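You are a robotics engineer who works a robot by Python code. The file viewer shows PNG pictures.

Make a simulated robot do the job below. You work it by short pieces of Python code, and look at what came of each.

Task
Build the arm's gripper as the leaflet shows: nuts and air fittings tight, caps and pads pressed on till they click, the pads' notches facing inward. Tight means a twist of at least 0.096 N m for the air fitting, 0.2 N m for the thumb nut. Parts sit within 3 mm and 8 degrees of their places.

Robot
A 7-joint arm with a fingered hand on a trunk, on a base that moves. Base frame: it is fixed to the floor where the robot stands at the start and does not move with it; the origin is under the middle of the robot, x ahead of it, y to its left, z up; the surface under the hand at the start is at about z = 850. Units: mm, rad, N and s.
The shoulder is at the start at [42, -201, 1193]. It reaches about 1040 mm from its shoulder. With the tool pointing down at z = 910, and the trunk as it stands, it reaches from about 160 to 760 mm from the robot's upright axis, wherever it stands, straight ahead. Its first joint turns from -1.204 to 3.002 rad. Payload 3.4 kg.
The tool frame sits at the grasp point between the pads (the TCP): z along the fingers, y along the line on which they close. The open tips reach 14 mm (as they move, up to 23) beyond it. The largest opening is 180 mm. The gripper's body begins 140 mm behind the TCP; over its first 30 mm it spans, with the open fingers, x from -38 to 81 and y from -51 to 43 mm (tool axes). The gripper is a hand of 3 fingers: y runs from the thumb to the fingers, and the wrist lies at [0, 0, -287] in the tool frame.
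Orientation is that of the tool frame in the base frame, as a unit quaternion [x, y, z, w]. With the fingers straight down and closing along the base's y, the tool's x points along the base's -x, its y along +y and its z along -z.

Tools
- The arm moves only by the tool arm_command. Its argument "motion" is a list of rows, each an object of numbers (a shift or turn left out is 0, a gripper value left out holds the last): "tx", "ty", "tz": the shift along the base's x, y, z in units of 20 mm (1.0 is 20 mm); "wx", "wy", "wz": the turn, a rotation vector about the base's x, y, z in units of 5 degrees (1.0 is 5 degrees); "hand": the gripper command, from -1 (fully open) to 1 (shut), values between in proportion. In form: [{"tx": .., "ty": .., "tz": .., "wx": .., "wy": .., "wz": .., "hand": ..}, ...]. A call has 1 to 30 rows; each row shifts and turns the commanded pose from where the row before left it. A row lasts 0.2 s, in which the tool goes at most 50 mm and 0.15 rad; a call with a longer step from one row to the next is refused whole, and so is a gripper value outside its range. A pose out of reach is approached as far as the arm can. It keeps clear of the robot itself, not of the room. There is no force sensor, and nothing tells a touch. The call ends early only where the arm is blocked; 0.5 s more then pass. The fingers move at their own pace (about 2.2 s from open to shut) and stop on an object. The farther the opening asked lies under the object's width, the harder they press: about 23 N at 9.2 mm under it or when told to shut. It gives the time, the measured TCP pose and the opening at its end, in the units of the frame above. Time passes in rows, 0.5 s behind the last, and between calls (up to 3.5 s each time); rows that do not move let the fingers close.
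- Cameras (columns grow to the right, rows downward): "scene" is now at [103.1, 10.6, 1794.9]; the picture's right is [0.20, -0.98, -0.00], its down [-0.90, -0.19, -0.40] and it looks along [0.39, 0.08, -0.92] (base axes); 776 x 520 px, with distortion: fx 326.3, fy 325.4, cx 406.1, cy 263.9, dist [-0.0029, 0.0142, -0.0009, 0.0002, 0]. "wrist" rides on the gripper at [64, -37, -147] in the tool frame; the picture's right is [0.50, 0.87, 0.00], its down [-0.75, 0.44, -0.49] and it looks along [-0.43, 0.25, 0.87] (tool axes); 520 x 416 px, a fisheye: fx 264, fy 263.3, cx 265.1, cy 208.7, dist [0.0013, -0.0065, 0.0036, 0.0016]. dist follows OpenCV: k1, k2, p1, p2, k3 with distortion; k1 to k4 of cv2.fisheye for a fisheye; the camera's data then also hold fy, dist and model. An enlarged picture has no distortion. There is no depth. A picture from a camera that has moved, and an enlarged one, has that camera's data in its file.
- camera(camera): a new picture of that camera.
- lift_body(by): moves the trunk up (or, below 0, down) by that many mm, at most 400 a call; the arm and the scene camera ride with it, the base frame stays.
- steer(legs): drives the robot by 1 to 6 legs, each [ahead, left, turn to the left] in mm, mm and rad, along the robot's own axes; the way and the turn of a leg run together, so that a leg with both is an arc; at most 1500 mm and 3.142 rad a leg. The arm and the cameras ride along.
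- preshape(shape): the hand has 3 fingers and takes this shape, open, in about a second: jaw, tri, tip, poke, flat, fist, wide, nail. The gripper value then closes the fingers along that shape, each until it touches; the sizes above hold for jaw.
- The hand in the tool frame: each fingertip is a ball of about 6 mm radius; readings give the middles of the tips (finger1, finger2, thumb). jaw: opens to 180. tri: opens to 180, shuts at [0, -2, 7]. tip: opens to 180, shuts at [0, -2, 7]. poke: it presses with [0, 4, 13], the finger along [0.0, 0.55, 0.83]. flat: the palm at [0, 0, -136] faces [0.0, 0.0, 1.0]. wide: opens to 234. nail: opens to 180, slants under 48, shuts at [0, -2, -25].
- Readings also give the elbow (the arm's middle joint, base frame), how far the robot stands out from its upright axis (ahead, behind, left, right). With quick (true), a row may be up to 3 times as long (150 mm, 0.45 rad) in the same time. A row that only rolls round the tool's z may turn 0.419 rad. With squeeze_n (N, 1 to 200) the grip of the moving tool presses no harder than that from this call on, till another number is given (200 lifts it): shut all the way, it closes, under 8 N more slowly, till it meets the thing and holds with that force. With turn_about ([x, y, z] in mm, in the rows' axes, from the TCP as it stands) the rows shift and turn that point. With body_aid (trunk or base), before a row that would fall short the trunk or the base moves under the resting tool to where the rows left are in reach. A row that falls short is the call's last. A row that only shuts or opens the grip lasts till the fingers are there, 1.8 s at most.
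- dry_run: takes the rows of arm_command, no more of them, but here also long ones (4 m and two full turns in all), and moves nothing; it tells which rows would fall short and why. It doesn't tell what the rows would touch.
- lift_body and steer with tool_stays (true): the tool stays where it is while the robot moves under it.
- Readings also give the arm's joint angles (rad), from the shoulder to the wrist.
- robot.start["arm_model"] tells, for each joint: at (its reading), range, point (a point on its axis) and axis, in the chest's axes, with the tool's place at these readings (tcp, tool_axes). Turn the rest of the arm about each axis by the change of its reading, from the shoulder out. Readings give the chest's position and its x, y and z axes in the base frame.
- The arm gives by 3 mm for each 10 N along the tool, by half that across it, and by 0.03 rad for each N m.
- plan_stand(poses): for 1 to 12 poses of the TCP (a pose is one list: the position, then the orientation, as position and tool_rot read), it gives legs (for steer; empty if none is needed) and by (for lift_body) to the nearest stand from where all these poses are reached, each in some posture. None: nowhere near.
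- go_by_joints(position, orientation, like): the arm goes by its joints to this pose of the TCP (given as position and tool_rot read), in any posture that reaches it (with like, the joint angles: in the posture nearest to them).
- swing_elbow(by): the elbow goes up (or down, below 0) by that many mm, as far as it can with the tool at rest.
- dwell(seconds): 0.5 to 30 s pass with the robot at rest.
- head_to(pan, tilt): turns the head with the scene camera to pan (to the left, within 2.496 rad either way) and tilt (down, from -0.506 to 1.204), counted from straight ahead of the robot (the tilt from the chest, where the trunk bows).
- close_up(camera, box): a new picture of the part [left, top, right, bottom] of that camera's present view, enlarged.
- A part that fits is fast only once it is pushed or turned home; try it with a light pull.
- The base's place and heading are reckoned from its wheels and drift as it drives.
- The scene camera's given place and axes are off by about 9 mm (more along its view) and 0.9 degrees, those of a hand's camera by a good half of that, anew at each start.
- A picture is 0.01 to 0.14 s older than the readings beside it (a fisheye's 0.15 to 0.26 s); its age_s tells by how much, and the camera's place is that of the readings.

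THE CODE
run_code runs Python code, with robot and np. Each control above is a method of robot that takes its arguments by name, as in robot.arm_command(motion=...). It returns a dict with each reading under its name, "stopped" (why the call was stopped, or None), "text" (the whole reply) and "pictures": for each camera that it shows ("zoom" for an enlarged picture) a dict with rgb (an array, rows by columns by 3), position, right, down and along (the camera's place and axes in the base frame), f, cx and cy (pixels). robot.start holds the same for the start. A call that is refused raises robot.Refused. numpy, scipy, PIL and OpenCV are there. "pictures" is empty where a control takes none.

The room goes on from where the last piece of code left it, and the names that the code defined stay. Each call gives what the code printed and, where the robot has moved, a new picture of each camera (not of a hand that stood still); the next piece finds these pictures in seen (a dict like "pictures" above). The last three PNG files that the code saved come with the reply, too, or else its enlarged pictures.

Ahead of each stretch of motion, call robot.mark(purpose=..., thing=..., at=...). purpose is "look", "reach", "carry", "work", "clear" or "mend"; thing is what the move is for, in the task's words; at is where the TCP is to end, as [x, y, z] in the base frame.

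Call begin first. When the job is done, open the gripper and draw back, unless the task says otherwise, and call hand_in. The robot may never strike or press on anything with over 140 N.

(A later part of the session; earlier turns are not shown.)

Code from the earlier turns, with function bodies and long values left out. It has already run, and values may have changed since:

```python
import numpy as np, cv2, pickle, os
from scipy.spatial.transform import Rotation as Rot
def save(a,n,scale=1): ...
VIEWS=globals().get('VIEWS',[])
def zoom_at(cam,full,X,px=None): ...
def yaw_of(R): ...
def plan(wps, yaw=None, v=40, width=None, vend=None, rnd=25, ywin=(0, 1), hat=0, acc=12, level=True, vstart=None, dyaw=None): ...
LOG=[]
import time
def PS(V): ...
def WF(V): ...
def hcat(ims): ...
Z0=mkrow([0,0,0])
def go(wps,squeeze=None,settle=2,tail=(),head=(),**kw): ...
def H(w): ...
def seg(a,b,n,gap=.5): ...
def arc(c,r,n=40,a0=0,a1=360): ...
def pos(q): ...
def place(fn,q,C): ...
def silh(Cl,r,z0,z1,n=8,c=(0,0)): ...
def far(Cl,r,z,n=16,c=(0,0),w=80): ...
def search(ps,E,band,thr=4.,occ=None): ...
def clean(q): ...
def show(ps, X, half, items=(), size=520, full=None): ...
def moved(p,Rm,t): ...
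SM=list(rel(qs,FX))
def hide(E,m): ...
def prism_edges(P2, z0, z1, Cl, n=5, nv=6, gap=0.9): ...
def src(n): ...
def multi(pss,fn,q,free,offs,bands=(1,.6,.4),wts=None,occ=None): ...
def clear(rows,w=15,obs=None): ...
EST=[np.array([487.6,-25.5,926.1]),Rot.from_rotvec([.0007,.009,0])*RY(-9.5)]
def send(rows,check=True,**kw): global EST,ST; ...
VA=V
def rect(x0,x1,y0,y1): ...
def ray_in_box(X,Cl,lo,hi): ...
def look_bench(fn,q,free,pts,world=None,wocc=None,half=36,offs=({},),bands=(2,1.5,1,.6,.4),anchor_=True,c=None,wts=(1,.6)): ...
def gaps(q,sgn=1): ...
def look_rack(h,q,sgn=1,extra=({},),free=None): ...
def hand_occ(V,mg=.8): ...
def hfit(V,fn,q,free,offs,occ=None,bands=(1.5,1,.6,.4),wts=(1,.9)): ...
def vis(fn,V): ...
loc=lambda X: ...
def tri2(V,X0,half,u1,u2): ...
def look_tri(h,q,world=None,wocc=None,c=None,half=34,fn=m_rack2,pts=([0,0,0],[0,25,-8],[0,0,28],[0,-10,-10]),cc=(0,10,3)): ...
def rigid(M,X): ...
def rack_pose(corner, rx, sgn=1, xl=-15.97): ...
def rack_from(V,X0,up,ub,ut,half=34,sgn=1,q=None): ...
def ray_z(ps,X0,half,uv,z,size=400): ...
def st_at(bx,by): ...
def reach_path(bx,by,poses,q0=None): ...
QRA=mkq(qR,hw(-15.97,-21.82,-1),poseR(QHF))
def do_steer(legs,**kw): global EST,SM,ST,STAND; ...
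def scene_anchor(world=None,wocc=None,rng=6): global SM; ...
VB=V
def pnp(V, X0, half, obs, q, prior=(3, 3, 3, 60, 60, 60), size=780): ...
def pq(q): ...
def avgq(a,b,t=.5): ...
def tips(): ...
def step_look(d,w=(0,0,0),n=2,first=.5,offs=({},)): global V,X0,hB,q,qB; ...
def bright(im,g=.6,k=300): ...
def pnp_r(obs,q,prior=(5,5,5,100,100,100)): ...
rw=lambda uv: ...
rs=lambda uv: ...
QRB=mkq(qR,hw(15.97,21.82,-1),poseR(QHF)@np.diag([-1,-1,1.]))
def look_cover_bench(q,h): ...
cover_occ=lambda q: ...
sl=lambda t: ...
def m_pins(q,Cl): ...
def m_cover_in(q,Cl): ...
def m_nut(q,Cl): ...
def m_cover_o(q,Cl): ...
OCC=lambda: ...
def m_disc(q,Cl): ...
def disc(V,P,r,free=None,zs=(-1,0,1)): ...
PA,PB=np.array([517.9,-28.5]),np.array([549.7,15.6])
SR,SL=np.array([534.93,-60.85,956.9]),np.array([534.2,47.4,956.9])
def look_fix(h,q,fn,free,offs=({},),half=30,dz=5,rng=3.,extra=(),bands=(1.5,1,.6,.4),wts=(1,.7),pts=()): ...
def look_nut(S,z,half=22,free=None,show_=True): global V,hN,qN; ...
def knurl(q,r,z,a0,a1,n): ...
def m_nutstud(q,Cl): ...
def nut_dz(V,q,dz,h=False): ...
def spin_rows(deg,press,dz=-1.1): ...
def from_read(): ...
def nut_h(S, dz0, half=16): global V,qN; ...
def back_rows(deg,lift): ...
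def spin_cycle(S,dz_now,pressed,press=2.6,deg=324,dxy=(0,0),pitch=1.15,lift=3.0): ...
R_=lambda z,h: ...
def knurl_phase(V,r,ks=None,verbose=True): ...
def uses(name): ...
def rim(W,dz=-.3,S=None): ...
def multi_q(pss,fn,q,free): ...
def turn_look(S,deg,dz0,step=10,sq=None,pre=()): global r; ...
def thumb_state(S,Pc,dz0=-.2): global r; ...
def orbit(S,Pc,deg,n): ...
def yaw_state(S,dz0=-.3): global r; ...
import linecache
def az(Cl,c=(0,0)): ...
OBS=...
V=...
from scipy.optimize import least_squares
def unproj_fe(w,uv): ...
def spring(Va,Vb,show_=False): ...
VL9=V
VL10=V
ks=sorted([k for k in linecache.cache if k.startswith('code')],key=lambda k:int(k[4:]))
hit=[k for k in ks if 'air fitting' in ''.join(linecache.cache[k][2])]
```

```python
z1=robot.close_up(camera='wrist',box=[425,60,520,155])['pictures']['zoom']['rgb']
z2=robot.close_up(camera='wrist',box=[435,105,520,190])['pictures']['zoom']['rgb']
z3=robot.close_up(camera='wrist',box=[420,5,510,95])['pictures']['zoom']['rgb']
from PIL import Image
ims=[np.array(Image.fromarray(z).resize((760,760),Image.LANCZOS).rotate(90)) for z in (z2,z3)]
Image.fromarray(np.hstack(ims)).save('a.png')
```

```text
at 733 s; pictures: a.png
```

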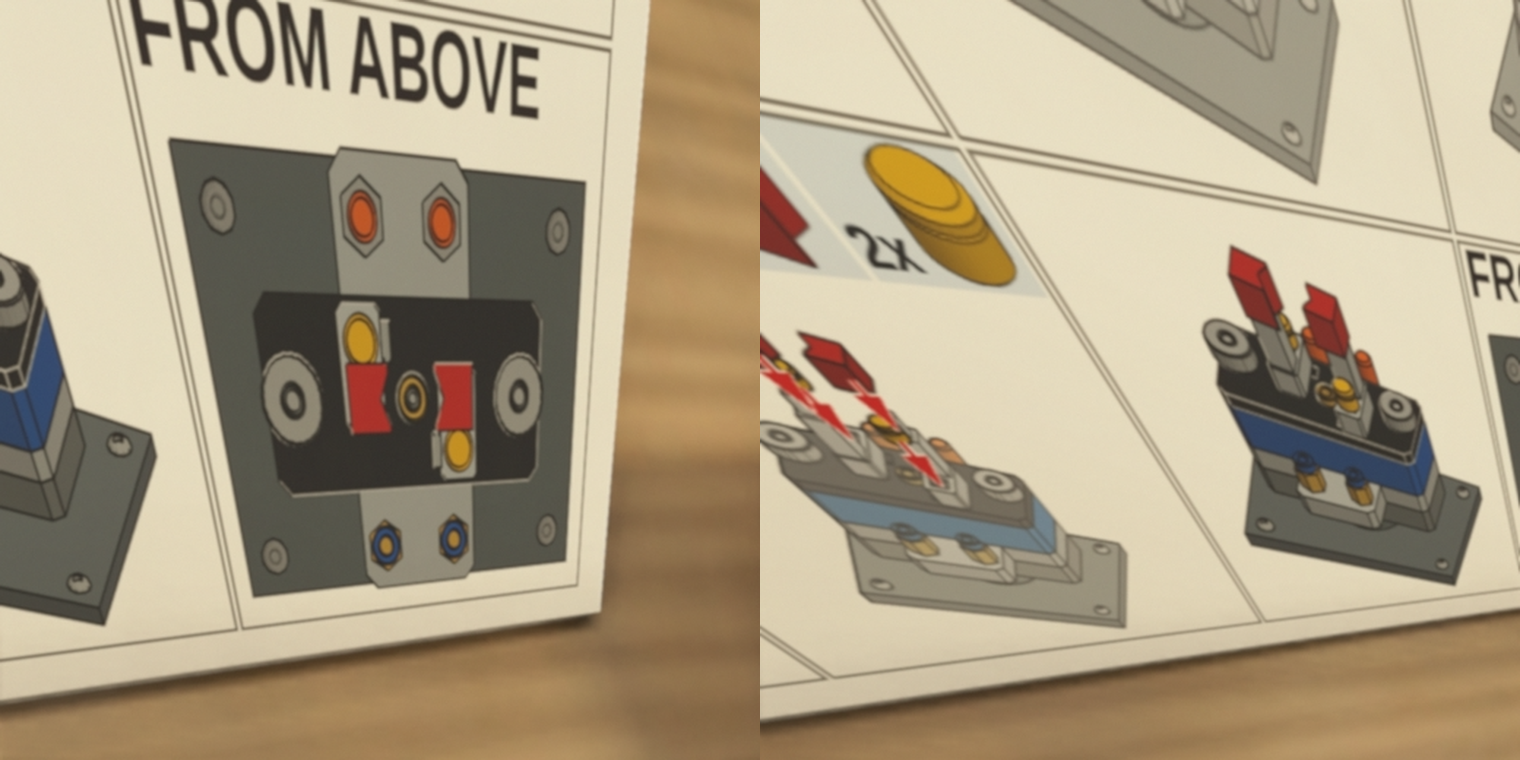

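```python
print(VA['st']['t'],VA['st']['position'],len(VA['wz']),len(VA['sz']),VB['st']['t'],VB['st']['position'],len(VB['wz']),len(VB['sz']))
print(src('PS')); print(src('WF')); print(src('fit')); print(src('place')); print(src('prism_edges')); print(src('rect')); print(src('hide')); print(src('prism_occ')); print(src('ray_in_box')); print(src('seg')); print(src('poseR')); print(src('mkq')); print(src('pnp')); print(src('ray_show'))
A0=np.array([387,82,875.]); B0=np.array([545,-358,875.])
s=robot.camera(camera='scene')['pictures']['scene']
zsA=moved(zoom_at('scene',s,A0),*SM); zsB=moved(zoom_at('scene',s,B0),*SM)
save(np.vstack([hcat([show(PS(VA),A0,45,[],600,full=WF(VA)),show([zsA],A0,45,[],600)]),hcat([show(PS(VB),B0,45,[],600,full=WF(VB)),show([zsB],B0,45,[],600)])]),'a.png')
```

```text
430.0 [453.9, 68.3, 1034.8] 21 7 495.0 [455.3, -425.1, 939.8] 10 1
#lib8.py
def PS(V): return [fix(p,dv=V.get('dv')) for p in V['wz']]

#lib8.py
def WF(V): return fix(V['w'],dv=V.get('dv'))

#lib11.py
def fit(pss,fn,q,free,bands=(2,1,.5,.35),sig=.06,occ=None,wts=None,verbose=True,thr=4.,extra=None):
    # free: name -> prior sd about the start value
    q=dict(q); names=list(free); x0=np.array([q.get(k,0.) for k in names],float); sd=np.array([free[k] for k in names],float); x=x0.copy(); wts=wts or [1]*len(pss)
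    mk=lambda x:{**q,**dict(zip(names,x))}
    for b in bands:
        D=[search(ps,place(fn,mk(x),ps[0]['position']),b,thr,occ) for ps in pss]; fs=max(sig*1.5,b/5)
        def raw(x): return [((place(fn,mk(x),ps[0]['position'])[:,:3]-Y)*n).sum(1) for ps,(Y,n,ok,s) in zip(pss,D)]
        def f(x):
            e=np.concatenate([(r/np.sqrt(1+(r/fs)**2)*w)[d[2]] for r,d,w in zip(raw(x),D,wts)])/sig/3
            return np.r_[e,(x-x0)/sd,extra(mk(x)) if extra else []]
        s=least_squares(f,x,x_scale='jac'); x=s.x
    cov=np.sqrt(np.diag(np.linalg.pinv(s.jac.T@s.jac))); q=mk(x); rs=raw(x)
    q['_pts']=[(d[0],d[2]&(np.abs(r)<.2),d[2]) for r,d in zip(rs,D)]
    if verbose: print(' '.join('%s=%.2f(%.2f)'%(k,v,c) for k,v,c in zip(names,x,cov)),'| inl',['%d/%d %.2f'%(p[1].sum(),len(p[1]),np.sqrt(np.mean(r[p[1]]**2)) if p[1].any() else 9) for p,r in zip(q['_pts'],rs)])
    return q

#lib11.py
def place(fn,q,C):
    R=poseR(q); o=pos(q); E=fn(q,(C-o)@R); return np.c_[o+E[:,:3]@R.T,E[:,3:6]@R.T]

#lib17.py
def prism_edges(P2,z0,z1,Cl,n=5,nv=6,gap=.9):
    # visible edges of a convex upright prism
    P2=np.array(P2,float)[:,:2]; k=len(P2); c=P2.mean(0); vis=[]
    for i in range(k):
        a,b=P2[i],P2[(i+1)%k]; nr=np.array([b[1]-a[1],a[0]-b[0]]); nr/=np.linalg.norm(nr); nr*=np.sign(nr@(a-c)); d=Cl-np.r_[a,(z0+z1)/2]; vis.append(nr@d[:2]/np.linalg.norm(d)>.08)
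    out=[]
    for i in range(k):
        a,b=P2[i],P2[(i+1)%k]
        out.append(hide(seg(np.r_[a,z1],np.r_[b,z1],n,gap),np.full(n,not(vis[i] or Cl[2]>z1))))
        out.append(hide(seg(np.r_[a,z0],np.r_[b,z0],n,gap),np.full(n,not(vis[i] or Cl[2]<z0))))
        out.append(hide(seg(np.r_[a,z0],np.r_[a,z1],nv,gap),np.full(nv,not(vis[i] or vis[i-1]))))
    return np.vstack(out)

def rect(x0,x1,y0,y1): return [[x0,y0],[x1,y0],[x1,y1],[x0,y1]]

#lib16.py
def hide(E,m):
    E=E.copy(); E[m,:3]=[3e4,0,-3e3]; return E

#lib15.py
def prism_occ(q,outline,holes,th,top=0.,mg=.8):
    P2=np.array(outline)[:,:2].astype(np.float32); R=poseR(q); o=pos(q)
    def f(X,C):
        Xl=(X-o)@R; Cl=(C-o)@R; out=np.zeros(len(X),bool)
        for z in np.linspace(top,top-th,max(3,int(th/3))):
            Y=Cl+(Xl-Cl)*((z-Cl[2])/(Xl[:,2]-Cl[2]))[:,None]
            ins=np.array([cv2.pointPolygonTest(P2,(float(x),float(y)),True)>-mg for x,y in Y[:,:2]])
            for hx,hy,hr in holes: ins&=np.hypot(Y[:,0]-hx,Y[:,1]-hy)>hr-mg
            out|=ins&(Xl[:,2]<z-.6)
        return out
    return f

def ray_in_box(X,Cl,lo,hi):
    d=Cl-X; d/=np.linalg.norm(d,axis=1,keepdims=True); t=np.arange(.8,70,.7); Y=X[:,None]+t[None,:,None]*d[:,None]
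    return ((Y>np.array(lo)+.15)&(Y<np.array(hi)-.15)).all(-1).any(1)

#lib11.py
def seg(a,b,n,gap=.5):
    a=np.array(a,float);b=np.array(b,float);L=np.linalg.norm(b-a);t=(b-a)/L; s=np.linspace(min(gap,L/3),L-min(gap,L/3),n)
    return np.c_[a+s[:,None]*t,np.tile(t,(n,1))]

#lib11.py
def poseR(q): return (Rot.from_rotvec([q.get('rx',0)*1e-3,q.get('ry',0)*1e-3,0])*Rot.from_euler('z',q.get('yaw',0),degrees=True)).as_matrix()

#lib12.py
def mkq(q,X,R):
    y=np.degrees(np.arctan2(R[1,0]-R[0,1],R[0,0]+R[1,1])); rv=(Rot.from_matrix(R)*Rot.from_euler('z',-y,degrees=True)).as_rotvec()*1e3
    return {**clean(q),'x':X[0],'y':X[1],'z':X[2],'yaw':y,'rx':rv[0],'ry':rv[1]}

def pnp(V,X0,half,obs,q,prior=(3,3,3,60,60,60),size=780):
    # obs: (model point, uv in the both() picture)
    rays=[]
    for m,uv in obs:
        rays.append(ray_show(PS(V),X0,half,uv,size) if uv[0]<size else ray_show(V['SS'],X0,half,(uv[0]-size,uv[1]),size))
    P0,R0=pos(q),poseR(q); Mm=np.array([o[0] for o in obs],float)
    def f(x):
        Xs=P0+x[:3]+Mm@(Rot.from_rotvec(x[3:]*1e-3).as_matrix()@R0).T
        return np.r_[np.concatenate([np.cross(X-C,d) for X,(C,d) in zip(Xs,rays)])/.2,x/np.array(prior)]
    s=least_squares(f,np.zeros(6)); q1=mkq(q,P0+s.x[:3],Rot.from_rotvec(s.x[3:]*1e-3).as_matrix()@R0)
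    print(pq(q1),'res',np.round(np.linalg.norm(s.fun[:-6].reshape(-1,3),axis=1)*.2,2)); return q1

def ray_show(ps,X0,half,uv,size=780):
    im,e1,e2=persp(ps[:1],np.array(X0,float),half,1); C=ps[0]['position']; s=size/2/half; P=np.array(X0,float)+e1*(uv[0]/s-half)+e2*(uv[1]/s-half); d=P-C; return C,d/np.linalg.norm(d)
at 733 s; pictures: a.png
```

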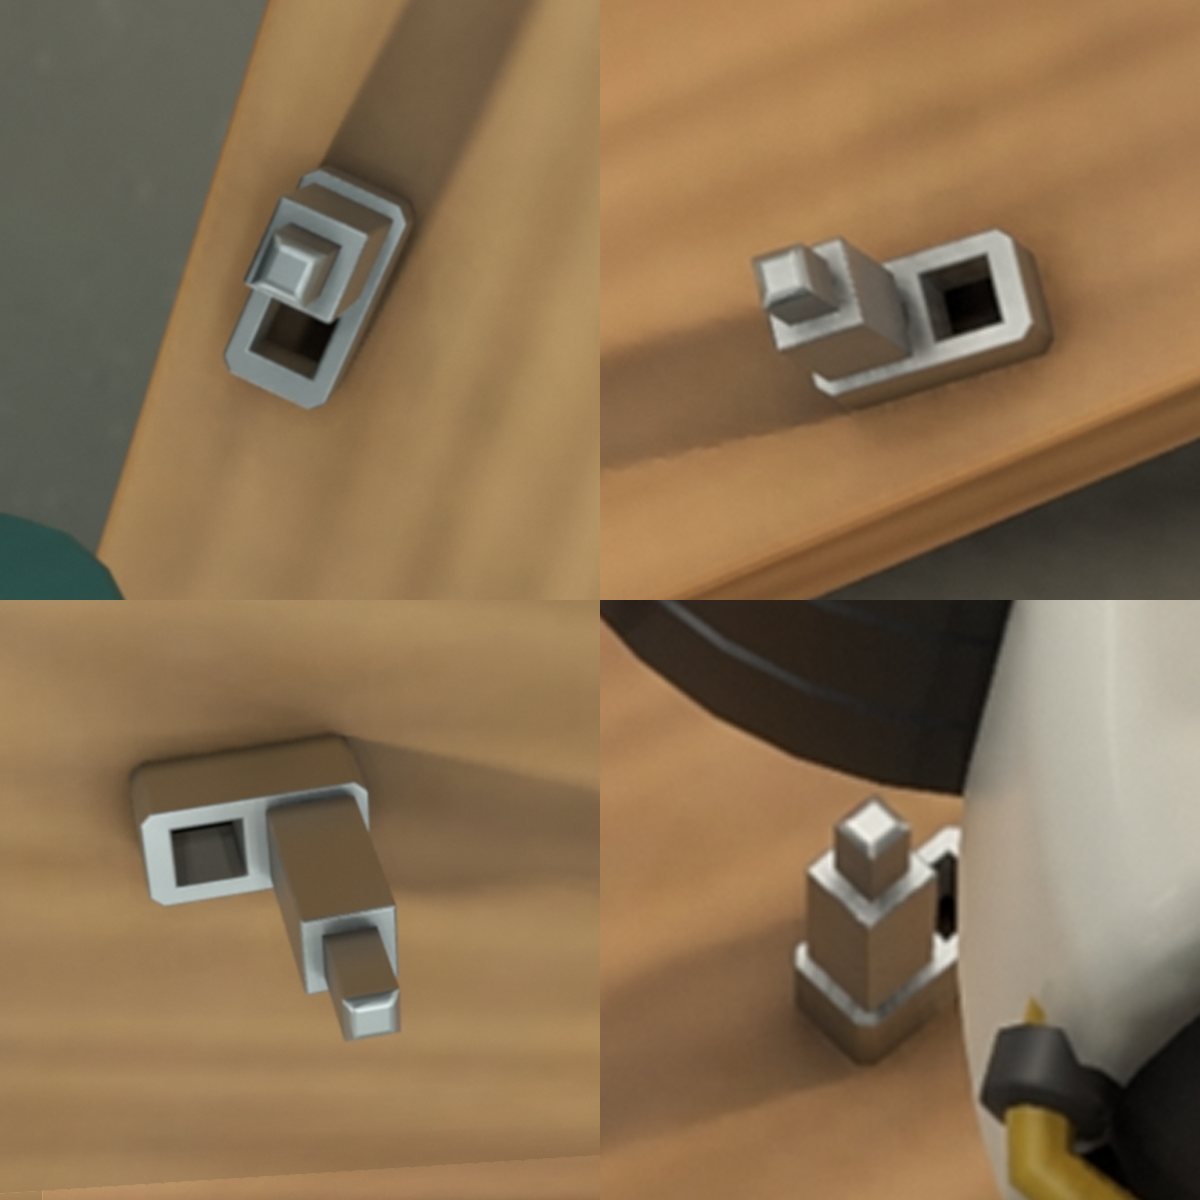

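```python
def fing_boxes(q): return [((q['b0'],-q['by'],0),(q['b1'],q['by'],q['bh'])),((-q['us'],-q['uy'],q['bh']),(q['us'],q['uy'],q['uh'])),((-q['ps'],-q['ps'],q['uh']),(q['ps'],q['ps'],q['ph']-q['pc']))]
def m_fing(q,Cl):
    b0,b1,by,c=q['b0'],q['b1'],q['by'],q['bc']; hs=q['hs']; hx=q['hx']
    octa=[[b0+c,-by],[b1-c,-by],[b1,-by+c],[b1,by-c],[b1-c,by],[b0+c,by],[b0,by-c],[b0,-by+c]]
    E=[]; P=np.array(octa,float)
    Eb=prism_edges(octa,0,q['bh'],Cl,n=6,nv=3,gap=.7); E.append(Eb)
    hq=np.array(rect(hx-hs,hx+hs,-hs,hs),float)
    for i in range(4): E.append(seg(np.r_[hq[i],q['bh']],np.r_[hq[(i+1)%4],q['bh']],6,.8))
    E.append(prism_edges(rect(-q['us'],q['us'],-q['uy'],q['uy']),q['bh'],q['uh'],Cl,n=6,nv=9))
    p=q['ps']; E.append(prism_edges(rect(-p,p,-p,p),q['uh'],q['ph']-q['pc'],Cl,n=4,nv=6))
    t=np.array(rect(-p+q['pt'],p-q['pt'],-p+q['pt'],p-q['pt']),float)
    for i in range(4): E.append(seg(np.r_[t[i],q['ph']],np.r_[t[(i+1)%4],q['ph']],3,.8))
    E=np.vstack(E); live=E[:,0]<1e4; m=np.zeros(len(E),bool)
    for lo,hi in fing_boxes(q)[1:]: m[live]|=ray_in_box(E[live,:3],Cl,lo,hi)
    # drop the tiny chamfer edges
    k=np.zeros(len(E),bool)
    for i in (1,3,5,7): k[i*15:i*15+12]=True
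    return hide(E,m|k)
FG=dict(b0=-10,b1=26,by=9,bc=2,bh=13,hx=15.5,hs=5.4,us=7,uy=7,uh=41,ps=4,ph=55,pc=1.2,pt=1.2)
# hand-picked points
hA=ray_z([zsA],A0,45,(960-600,290),864,600); pA=ray_z([zsA],A0,45,(781-600,274),906,600); print(hA,pA,ray_z(PS(VA),A0,45,(290,268),906,600))
hB_=ray_z(PS(VB),B0,45,(209,852-600),864,600); pB_=ray_z(PS(VB),B0,45,(372,1020-600),906,600); print(hB_,pB_,ray_z([zsB],B0,45,(872-600,825-600),906,600))
def yaw2(a,b): return float(np.degrees(np.arctan2(a[1]-b[1],a[0]-b[0])))
qfA={**FG,'x':pA[0],'y':pA[1],'z':850.7,'yaw':yaw2(hA,pA)}; qfB={**FG,'x':pB_[0],'y':pB_[1],'z':850.7,'yaw':yaw2(hB_,pB_)}
save(np.vstack([hcat([show(PS(VA),A0,45,[(m_fing,qfA)],600,full=WF(VA)),show([zsA],A0,45,[(m_fing,qfA)],600)]),hcat([show(PS(VB),B0,45,[(m_fing,qfB)],600,full=WF(VB)),show([zsB],B0,45,[(m_fing,qfB)],600)])]),'a.png')
```

```text
[388.    74.88 864.  ] [388.62  91.39 906.  ] [388.17  91.29 906.  ]
[ 544.52 -370.29  864.  ] [ 541.71 -354.5   906.  ] [ 543.55 -351.91  906.  ]
at 733 s; pictures: a.png
```

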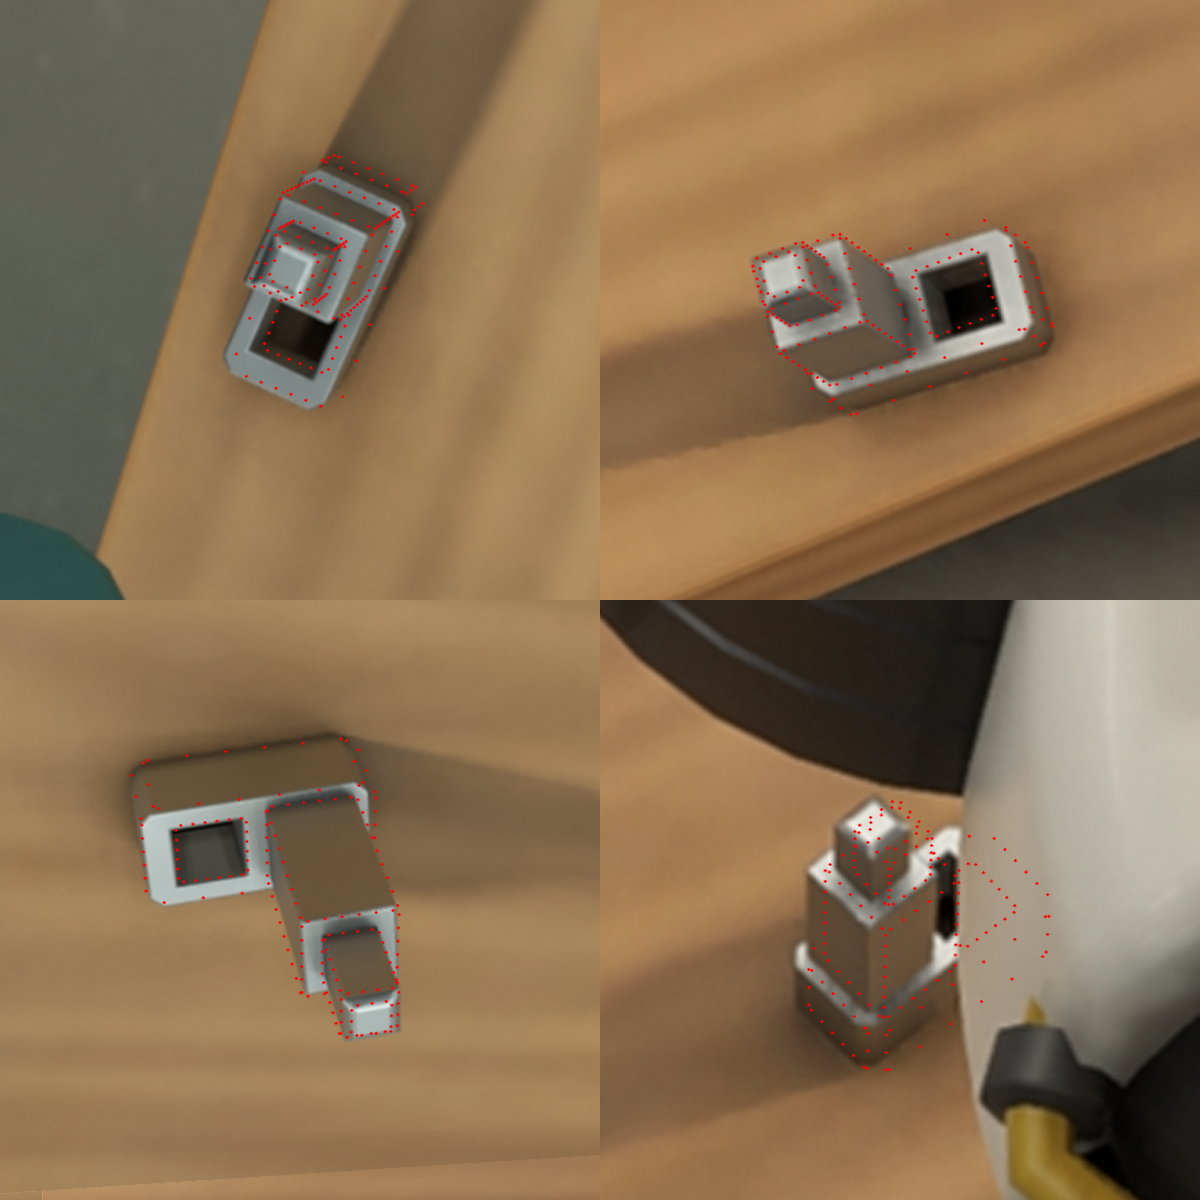

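```python
def joint_fit(items,fn,shape,free,pose_free=dict(x=3,y=3,yaw=5),bands=(1.5,1,.6,.4,.3),sig=.06,thr=4.):
    # items: [(ps,q)], each with its own pose; the shape is shared
    sn=list(free); pn=list(pose_free); x0=np.r_[[shape[k] for k in sn],[q.get(k,0.) for ps,q in items for k in pn]].astype(float); sd=np.r_[[free[k] for k in sn],[pose_free[k] for _ in items for k in pn]]; x=x0.copy()
    def mk(x,i): return {**clean(items[i][1]),**shape,**dict(zip(sn,x)),**dict(zip(pn,x[len(sn)+i*len(pn):]))}
    for b in bands:
        D=[search(ps,place(fn,mk(x,i),ps[0]['position']),b,thr) for i,(ps,_) in enumerate(items)]; fs=max(sig*1.5,b/5)
        def raw(x): return [((place(fn,mk(x,i),items[i][0][0]['position'])[:,:3]-Y)*n).sum(1) for i,(Y,n,ok,s) in enumerate(D)]
        def f(x): return np.r_[np.concatenate([(r/np.sqrt(1+(r/fs)**2))[d[2]] for r,d in zip(raw(x),D)])/sig/3,(x-x0)/sd]
        s=least_squares(f,x,x_scale='jac',diff_step=None,max_nfev=12); x=s.x
    cov=np.sqrt(np.diag(np.linalg.pinv(s.jac.T@s.jac)))
    print(' '.join('%s=%.2f(%.2f)'%(k,v,c) for k,v,c in zip(sn,x,cov)),['%d/%d'%((d[2]&(np.abs(r)<.2)).sum(),d[2].sum()) for r,d in zip(raw(x),D)])
    return [mk(x,i) for i in range(len(items))]
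t0=time.time() if 'time' in globals() else 0
q1=clean(multi([PS(VA)],m_fing,{**qfA,'y':qfA['y']-.7},dict(x=2,y=2,yaw=5),[{}],bands=(1.5,1,.6)))
q2=clean(multi([[zsA]],m_fing,{**qfA,'y':qfA['y']-.5},dict(x=2,y=2,yaw=5),[{}],bands=(1.5,1,.6)))
q3=clean(multi([PS(VB)],m_fing,qfB,dict(x=2,y=2,yaw=5),[{}],bands=(1.5,1,.6)))
q1,q2,q3=joint_fit([(PS(VA),q1),([zsA],q2),(PS(VB),q3)],m_fing,FG,dict(b0=1,b1=1,by=1,bh=1.5,hx=1,hs=.7,us=.7,uy=.7,uh=2,ps=.5,ph=2,pt=.5,pc=.5))
for q_ in (q1,q2,q3): print(pq(q_))
save(hcat([show(PS(VA),A0,32,[(m_fing,q1)],560,full=WF(VA)),show([zsA],A0,32,[(m_fing,q2)],560),show(PS(VB),B0,32,[(m_fing,q3)],560,full=WF(VB))]),'a.png')
```

```text
x=387.93(0.04) y=90.71(0.05) yaw=-95.60(0.24) | inl ['90/296 0.09']
x=388.64(0.05) y=91.40(0.05) yaw=-95.72(0.26) | inl ['71/296 0.09']
x=541.31(0.07) y=-354.49(0.05) yaw=-76.25(0.31) | inl ['74/296 0.09']
b0=-8.93(0.06) b1=26.03(0.07) by=8.74(0.05) bh=14.31(0.18) hx=15.96(0.05) hs=5.55(0.03) us=6.86(0.03) uy=6.67(0.04) uh=41.98(0.18) ps=3.95(0.03) ph=56.58(0.18) pt=1.31(0.07) pc=0.77(0.17) ['125/142', '123/158', '134/142']
{'x': 388.25, 'y': 90.8, 'z': 850.7, 'yaw': -95.62, 'rx': 0.0, 'ry': 0.0}
{'x': 388.03, 'y': 91.01, 'z': 850.7, 'yaw': -95.67, 'rx': 0.0, 'ry': 0.0}
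{'x': 540.4, 'y': -354.93, 'z': 850.7, 'yaw': -76.97, 'rx': 0.0, 'ry': 0.0}
at 733 s; pictures: a.png
```

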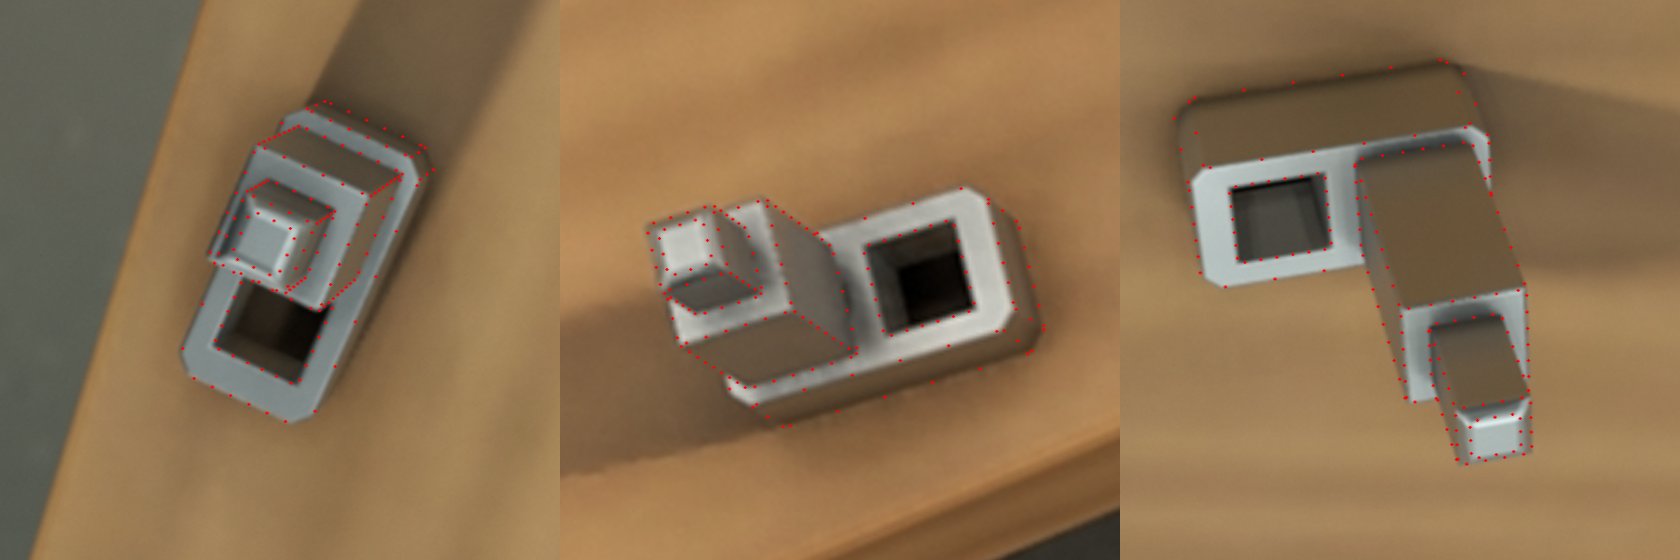

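```python
FG={k:float(q1[k]) for k in FG}; qfA={**q1}; qfB={**q3}; print(FG)
print(QRA); print(QRB); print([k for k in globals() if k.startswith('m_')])
V=VL10
for X in (PA,PB): V['wz'].append(zoom_at('wrist',V['w'],X-[0,0,8]))
Vq=VIEWS[244]
save(np.vstack([hcat([bright(show(PS(V),X-[0,0,10],18,[],560),.7,260) for X in (PA,PB)]+[bright(show(PS(Vq),PB-[0,0,10],18,[],560),.7,260)]),hcat([bright(show(V['SS'],X-[0,0,10],18,[],560),.7,260) for X in (PA,PB)]+[bright(show(PS(Vq),PA-[0,0,10],18,[],560),.7,260)])]),'a.png')
```

```text
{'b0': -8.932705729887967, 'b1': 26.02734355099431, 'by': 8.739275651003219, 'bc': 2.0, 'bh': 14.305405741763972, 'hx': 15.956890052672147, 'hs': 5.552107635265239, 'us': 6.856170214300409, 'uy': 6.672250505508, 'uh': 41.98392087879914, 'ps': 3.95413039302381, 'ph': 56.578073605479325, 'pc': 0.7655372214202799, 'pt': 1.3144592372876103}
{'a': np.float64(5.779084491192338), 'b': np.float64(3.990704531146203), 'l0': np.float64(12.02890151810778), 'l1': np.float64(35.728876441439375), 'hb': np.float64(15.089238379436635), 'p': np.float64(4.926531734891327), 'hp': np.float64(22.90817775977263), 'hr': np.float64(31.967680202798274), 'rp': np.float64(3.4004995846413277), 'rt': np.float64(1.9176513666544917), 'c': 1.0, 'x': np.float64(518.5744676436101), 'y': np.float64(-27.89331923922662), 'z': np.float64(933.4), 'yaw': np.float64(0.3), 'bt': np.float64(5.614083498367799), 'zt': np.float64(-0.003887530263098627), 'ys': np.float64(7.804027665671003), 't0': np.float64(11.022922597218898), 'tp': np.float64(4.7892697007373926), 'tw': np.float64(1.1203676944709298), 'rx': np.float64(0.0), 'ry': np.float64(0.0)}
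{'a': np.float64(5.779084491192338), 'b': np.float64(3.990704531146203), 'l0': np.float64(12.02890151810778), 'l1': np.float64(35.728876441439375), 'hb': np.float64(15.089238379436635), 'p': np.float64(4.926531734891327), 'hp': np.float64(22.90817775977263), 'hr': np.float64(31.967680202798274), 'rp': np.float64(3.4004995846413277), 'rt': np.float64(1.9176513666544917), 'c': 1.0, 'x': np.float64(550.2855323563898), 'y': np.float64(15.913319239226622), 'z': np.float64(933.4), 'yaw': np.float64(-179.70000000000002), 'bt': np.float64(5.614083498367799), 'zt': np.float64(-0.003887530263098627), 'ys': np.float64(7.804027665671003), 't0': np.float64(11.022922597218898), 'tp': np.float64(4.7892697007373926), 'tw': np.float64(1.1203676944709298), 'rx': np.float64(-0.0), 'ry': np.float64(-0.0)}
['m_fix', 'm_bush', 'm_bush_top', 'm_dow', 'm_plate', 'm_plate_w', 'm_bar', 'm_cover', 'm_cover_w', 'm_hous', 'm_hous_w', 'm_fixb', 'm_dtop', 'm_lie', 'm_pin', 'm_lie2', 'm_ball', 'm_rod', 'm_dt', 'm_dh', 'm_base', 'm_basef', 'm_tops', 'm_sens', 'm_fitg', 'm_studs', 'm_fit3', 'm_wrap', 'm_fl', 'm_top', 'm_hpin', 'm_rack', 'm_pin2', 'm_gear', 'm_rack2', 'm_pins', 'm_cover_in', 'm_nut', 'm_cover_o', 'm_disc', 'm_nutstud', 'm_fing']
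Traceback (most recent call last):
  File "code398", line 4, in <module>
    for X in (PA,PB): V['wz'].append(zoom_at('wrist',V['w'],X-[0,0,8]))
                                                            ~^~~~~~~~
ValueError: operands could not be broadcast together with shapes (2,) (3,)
at 733 s; pictures: none, as the robot has not moved
```

```python
PA3=np.r_[PA,956.4]; PB3=np.r_[PB,956.4]
for X in (PA3,PB3): V['wz'].append(zoom_at('wrist',V['w'],X))
Vq=VIEWS[244]
save(np.vstack([hcat([bright(show(PS(V),X,18,[],560),.7,260) for X in (PA3,PB3)]+[bright(show(PS(Vq),PB3,18,[],560),.7,260)]),hcat([bright(show(V['SS'],X,18,[],560),.7,260) for X in (PA3,PB3)]+[bright(show(PS(Vq),PA3,18,[],560),.7,260)])]),'a.png')
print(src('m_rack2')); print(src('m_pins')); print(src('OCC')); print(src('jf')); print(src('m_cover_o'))
```

```text
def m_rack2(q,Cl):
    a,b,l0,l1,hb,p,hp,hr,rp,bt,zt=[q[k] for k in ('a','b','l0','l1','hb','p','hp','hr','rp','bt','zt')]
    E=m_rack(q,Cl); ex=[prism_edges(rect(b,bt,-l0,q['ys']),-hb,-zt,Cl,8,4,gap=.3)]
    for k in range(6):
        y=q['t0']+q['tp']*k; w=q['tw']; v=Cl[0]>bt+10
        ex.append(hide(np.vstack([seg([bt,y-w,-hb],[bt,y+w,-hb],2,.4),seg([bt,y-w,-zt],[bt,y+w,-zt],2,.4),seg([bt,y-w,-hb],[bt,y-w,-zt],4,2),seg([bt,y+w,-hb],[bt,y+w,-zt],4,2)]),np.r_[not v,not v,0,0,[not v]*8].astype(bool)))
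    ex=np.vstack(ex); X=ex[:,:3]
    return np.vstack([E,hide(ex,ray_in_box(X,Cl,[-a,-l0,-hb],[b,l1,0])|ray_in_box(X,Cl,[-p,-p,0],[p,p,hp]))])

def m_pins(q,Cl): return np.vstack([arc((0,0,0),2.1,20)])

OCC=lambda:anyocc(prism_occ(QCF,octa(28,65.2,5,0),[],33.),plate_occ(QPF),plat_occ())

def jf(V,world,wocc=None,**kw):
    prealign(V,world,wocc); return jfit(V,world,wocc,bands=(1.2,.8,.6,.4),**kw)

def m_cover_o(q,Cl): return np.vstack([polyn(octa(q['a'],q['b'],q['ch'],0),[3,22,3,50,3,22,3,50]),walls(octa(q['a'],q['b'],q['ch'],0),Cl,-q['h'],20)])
at 733 s; pictures: a.png
```

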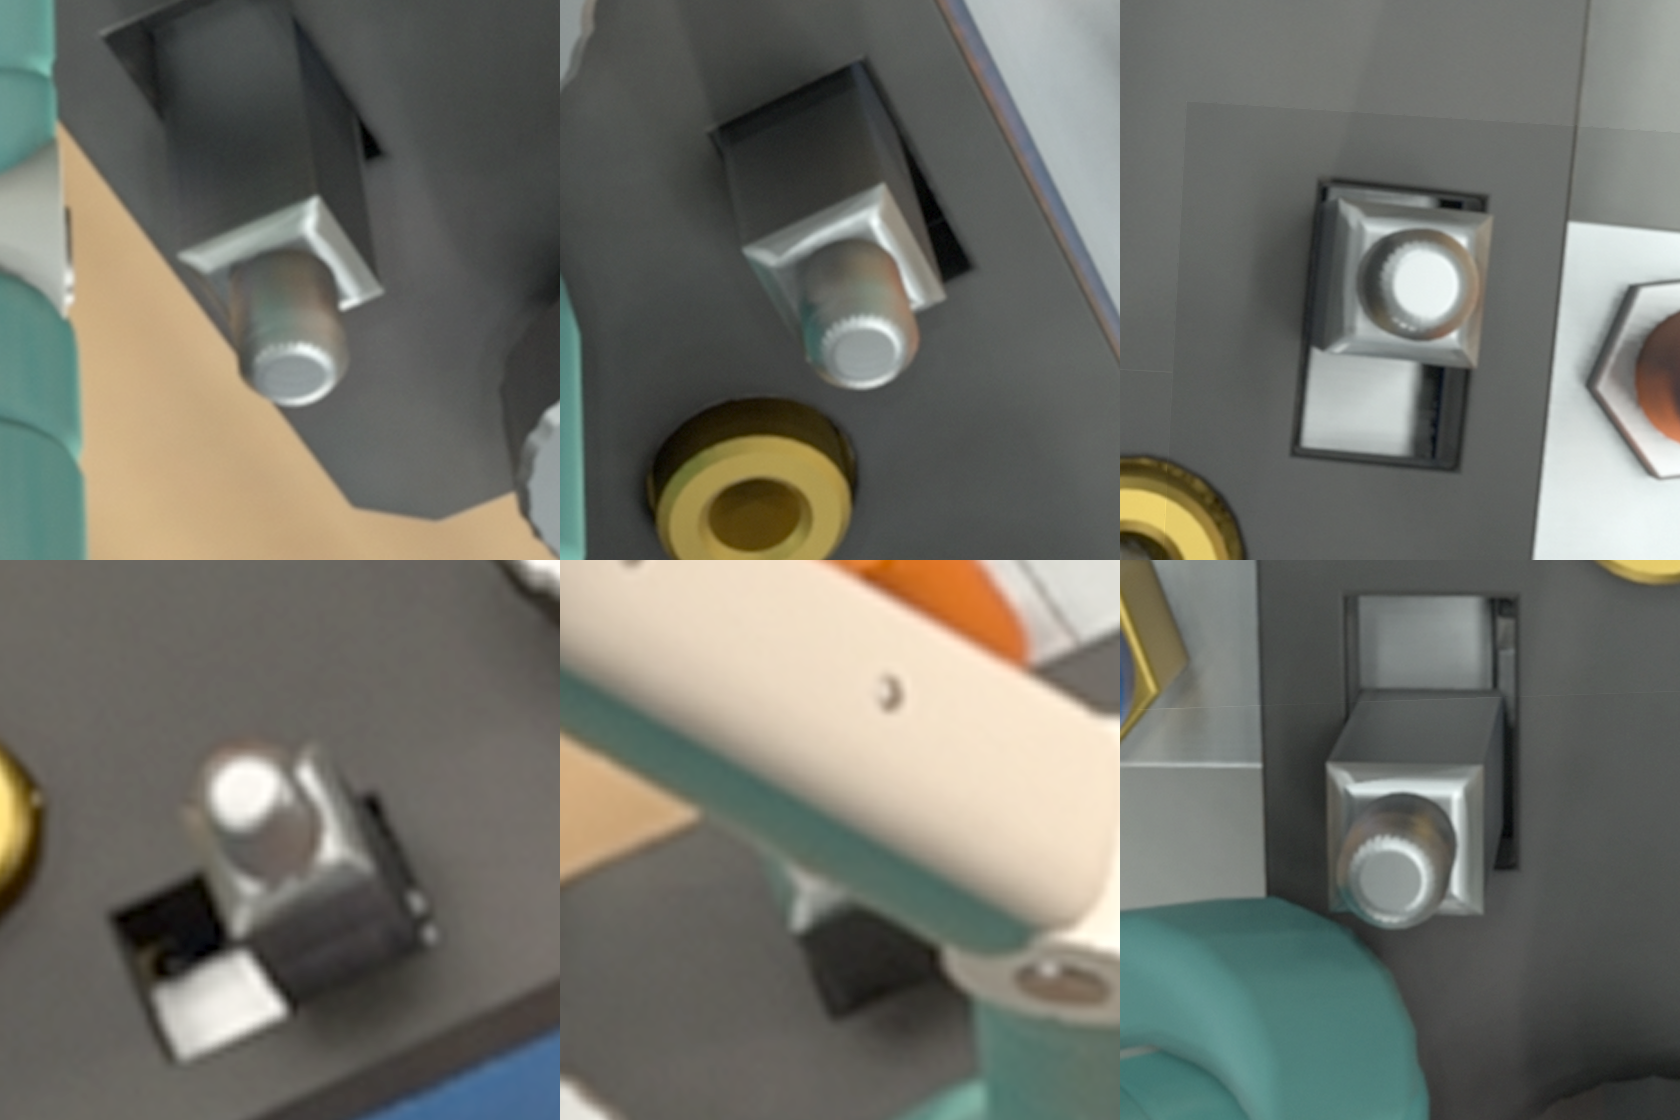

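```python
def m_post(q,Cl):
    p=q['p']; zc=-q['c']; E=[prism_edges(rect(-p,p,-p,p),-13.5,zc,Cl,n=6,nv=6,gap=1.)]
    E[0]=hide(E[0],(E[0][:,2]<-13.4)&(E[0][:,0]<1e4))
    E=np.vstack(E); live=E[:,0]<1e4; m=np.zeros(len(E),bool); m[live]=ray_in_box(E[live,:3],Cl,(-3.3,-3.3,0),(3.3,3.3,q['hr']))
    return np.vstack([hide(E,m),arc((0,0,q['hr']),q['rt'],14),silh(Cl,3.4,1,q['hr']-2,5),far(Cl,3.4,q['hr']-q['cz'],8,w=70)])
PQ=dict(p=4.95,c=1.,hr=8.9,rt=2.0,cz=1.4,z=956.4,yaw=.2)
idx=[i for i,v in enumerate(VIEWS) if v['st']['t'] in (649.0,654.4,715.7,725.0,732.6,665.7)]
res={}
for i in idx:
    Vi=VIEWS[i]
    for nm,X in (('A',PA3),('B',PB3)):
        try:
            print(Vi['st']['t'],nm,end=' '); q_=multi([PS(Vi)],m_post,{**PQ,'x':X[0],'y':X[1]},dict(x=1,y=1,yaw=2),[dict(x=a,y=b) for a in (-.6,0,.6) for b in (-.6,0,.6)],bands=(.8,.5,.35)); res[(i,nm)]=clean(q_)
        except Exception as e: print('fail',e)
save(hcat([bright(show(PS(VIEWS[i]),pos(res[(i,nm)]),15,[(m_post,res[(i,nm)])],420),.7,260) for i in (244,idx[-1]) for nm in 'AB']),'a.png')
```

```text
649.0 A x=518.35(0.05) y=-28.66(0.05) yaw=0.19(0.93) | inl ['52/104 0.09']
649.0 B x=550.38(0.06) y=15.40(0.05) yaw=-0.27(0.78) | inl ['59/104 0.07']
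654.4 A x=518.22(0.05) y=-28.64(0.06) yaw=-0.16(0.71) | inl ['57/104 0.11']
654.4 B x=550.37(0.05) y=15.45(0.06) yaw=0.89(1.28) | inl ['52/104 0.09']
665.7 A x=517.98(0.05) y=-28.67(0.05) yaw=0.08(0.64) | inl ['56/104 0.07']
665.7 B x=548.78(0.31) y=15.24(0.53) yaw=0.20(2.00) | inl ['2/104 0.03']
715.7 A x=518.17(0.06) y=-28.96(0.09) yaw=-0.67(1.07) | inl ['42/104 0.08']
715.7 B x=550.35(0.05) y=15.54(0.09) yaw=0.33(1.03) | inl ['39/104 0.09']
725.0 A x=517.81(0.07) y=-29.15(0.09) yaw=-1.54(0.66) | inl ['43/104 0.09']
725.0 B x=550.42(0.06) y=15.23(0.07) yaw=0.51(0.72) | inl ['47/104 0.08']
732.6 A x=517.84(0.06) y=-28.88(0.08) yaw=-1.16(0.65) | inl ['52/104 0.10']
732.6 B x=550.16(0.04) y=15.41(0.09) yaw=0.87(0.69) | inl ['52/104 0.08']
at 733 s; pictures: a.png
```

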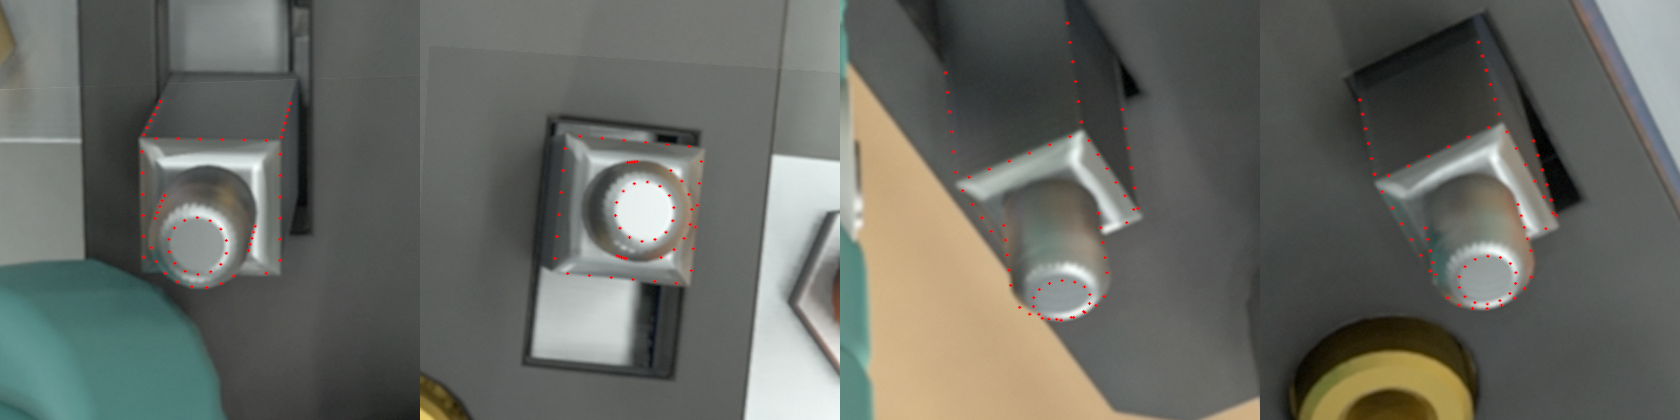

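```python
PA3=np.array([518.2,-28.7,956.4]); PB3=np.array([550.35,15.4,956.4])
OBS.update(studL=(SL[:2],13,957),fingA=((388.2,90.8),6,907.5),fingAb=((387.4,82),19,865.2))
def grip_pose(q,alpha,zl=37.,off=1.55):
    a=np.radians(q['yaw']+alpha); return pos(q)+[-off*np.cos(a),-off*np.sin(a),zl],(q['yaw']+alpha-270+180)%360-180
g,yg=grip_pose(qfA,270); print(g,yg)
from_read()
wps=[EST[0]+[0,0,40],[430,80,985],g+[0,0,60],g+[0,0,38]]
rows=plan(wps,yaw=yg,v=45,acc=14,rnd=30,ywin=(.2,.9),width=31,hat=.25,vend=5); print(len(rows),clear(rows,36))
robot.mark(purpose='reach',thing='metal finger',at=[float(a) for a in g])
send(rows+[Z0]*2); from_read()
V,qf=look_bench(m_fing,qfA,dict(x=2,y=2,z=2,yaw=3),[pos(qfA)+[0,-8,14],pos(qfA)+[0,0,45]],anchor_=False,wts=(1,.01),half=36,c=pos(qfA)+[0,-5,28],offs=[dict(x=a,y=b) for a in (-2,0,2) for b in (-2,0,2)])
```

```text
[389.79  90.65 887.7 ] -95.61548768498176
12 {'studL': 2, 'nutR': 54, 'pinA': 24, 'pinB': 15, 'sensL': 30, 'sensR': 60, 'fitA': 50, 'fitB': 32, 'cov1': 37, 'cov2': 5, 'cov3': 5, 'fingA': 12, 'fingAb': 46, 'bench': 60}
t 735.4 pos [387.8, 82.4, 926.2] yaw -95.3 lean(mrad) -3 3 w 31.9 q [1.672, 0.105, -1.532, 2.11, 1.616, -1.592, 2.098] stopped None
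   read-est [-1.99 -8.25  0.5 ] rot [2.96 2.69 6.07]
tool [388.9  90.2 926.8] yaw -95.23 tilt [1.18 0.72] vs est [ 0. -0.  0.]
x=387.62(0.09) y=91.98(0.18) z=850.60(0.53) yaw=-96.04(0.22) | inl ['124/296 0.10', '9/296 0.12']
in tool [ 1.57 -1.37 76.2 ]
at 735 s; pictures: scene, wrist, a.png
```

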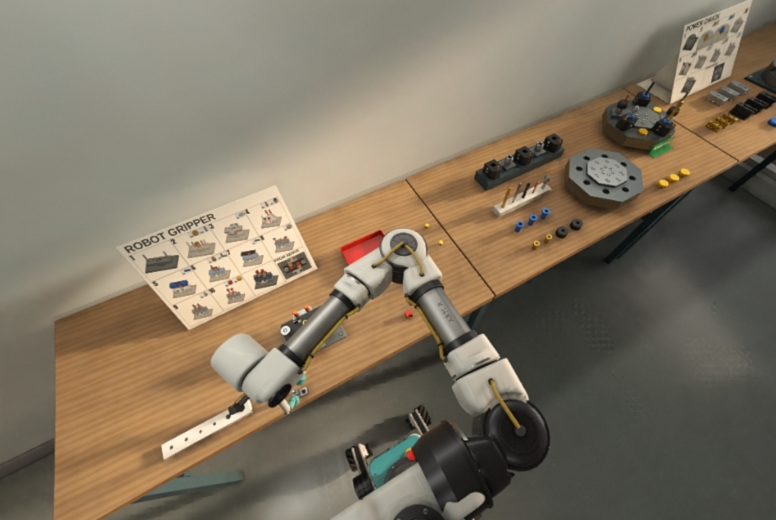

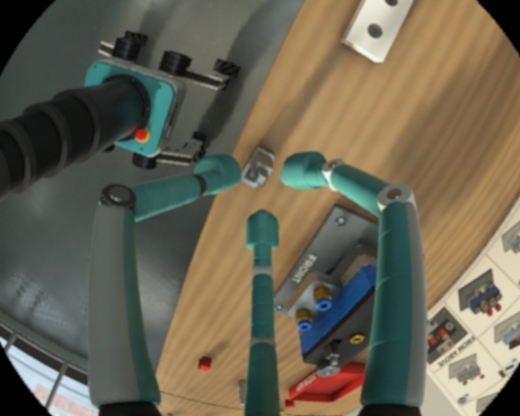

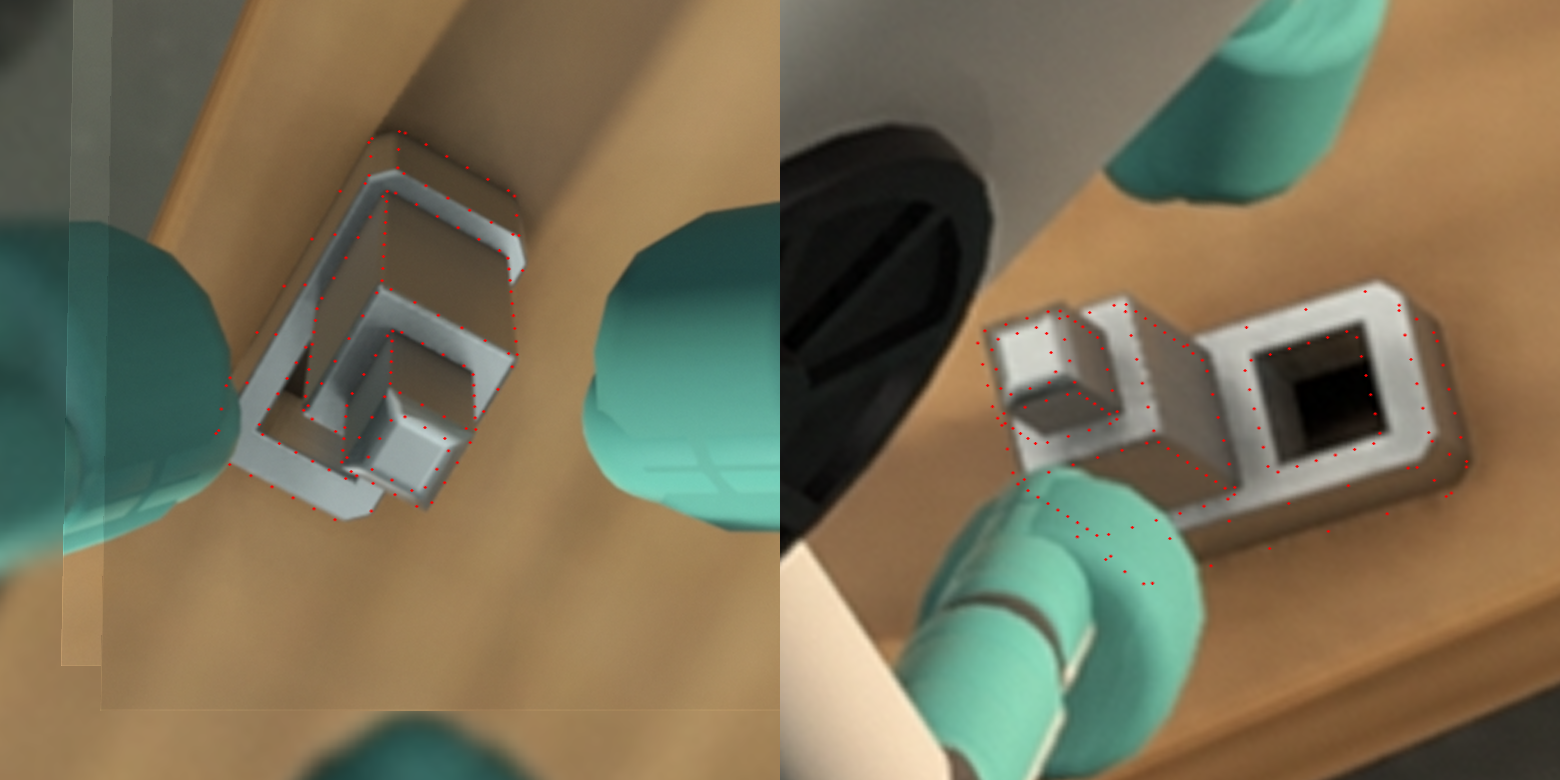

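```python
g,yg=grip_pose(qf,270)
go([g+[0,0,22],g],yaw=yg,v=14,acc=6,vend=2.5,rnd=8,settle=2)
V,qf=look_bench(m_fing,qf,dict(x=2,y=2,z=2,yaw=3),[pos(qf)+[0,-8,14],pos(qf)+[0,0,45]],anchor_=False,wts=(1,.01),half=36,c=pos(qf)+[0,-5,28],offs=[dict(x=a,y=b) for a in (-1.5,0,1.5) for b in (-1.5,0,1.5)],bands=(1.2,.8,.5,.4))
g,yg=grip_pose(qf,270); print(g-EST[0],yg-yaw_of(EST[1]))
```

```text
t 737.1 pos [389.0, 83.6, 886.4] yaw -96.3 lean(mrad) -4 2 w 31.9 q [1.627, 0.101, -1.607, 2.105, 1.539, -1.543, 2.112] stopped None
   read-est [-0.16 -8.22 -1.2 ] rot [ 1.64  4.16 -5.02]
tool [389.16  91.82 887.6 ] yaw -96.36 tilt [2.29 4.48] vs est [ 0.  0. -0.]
x=386.94(0.07) y=92.19(0.17) z=851.34(0.40) yaw=-96.05(0.23) | inl ['119/296 0.09', '20/296 0.12']
in tool [ 0.06 -2.08 36.27]
[-0.69  0.21  0.74] 0.3154837054580213
at 737 s; pictures: scene, wrist, a.png
```

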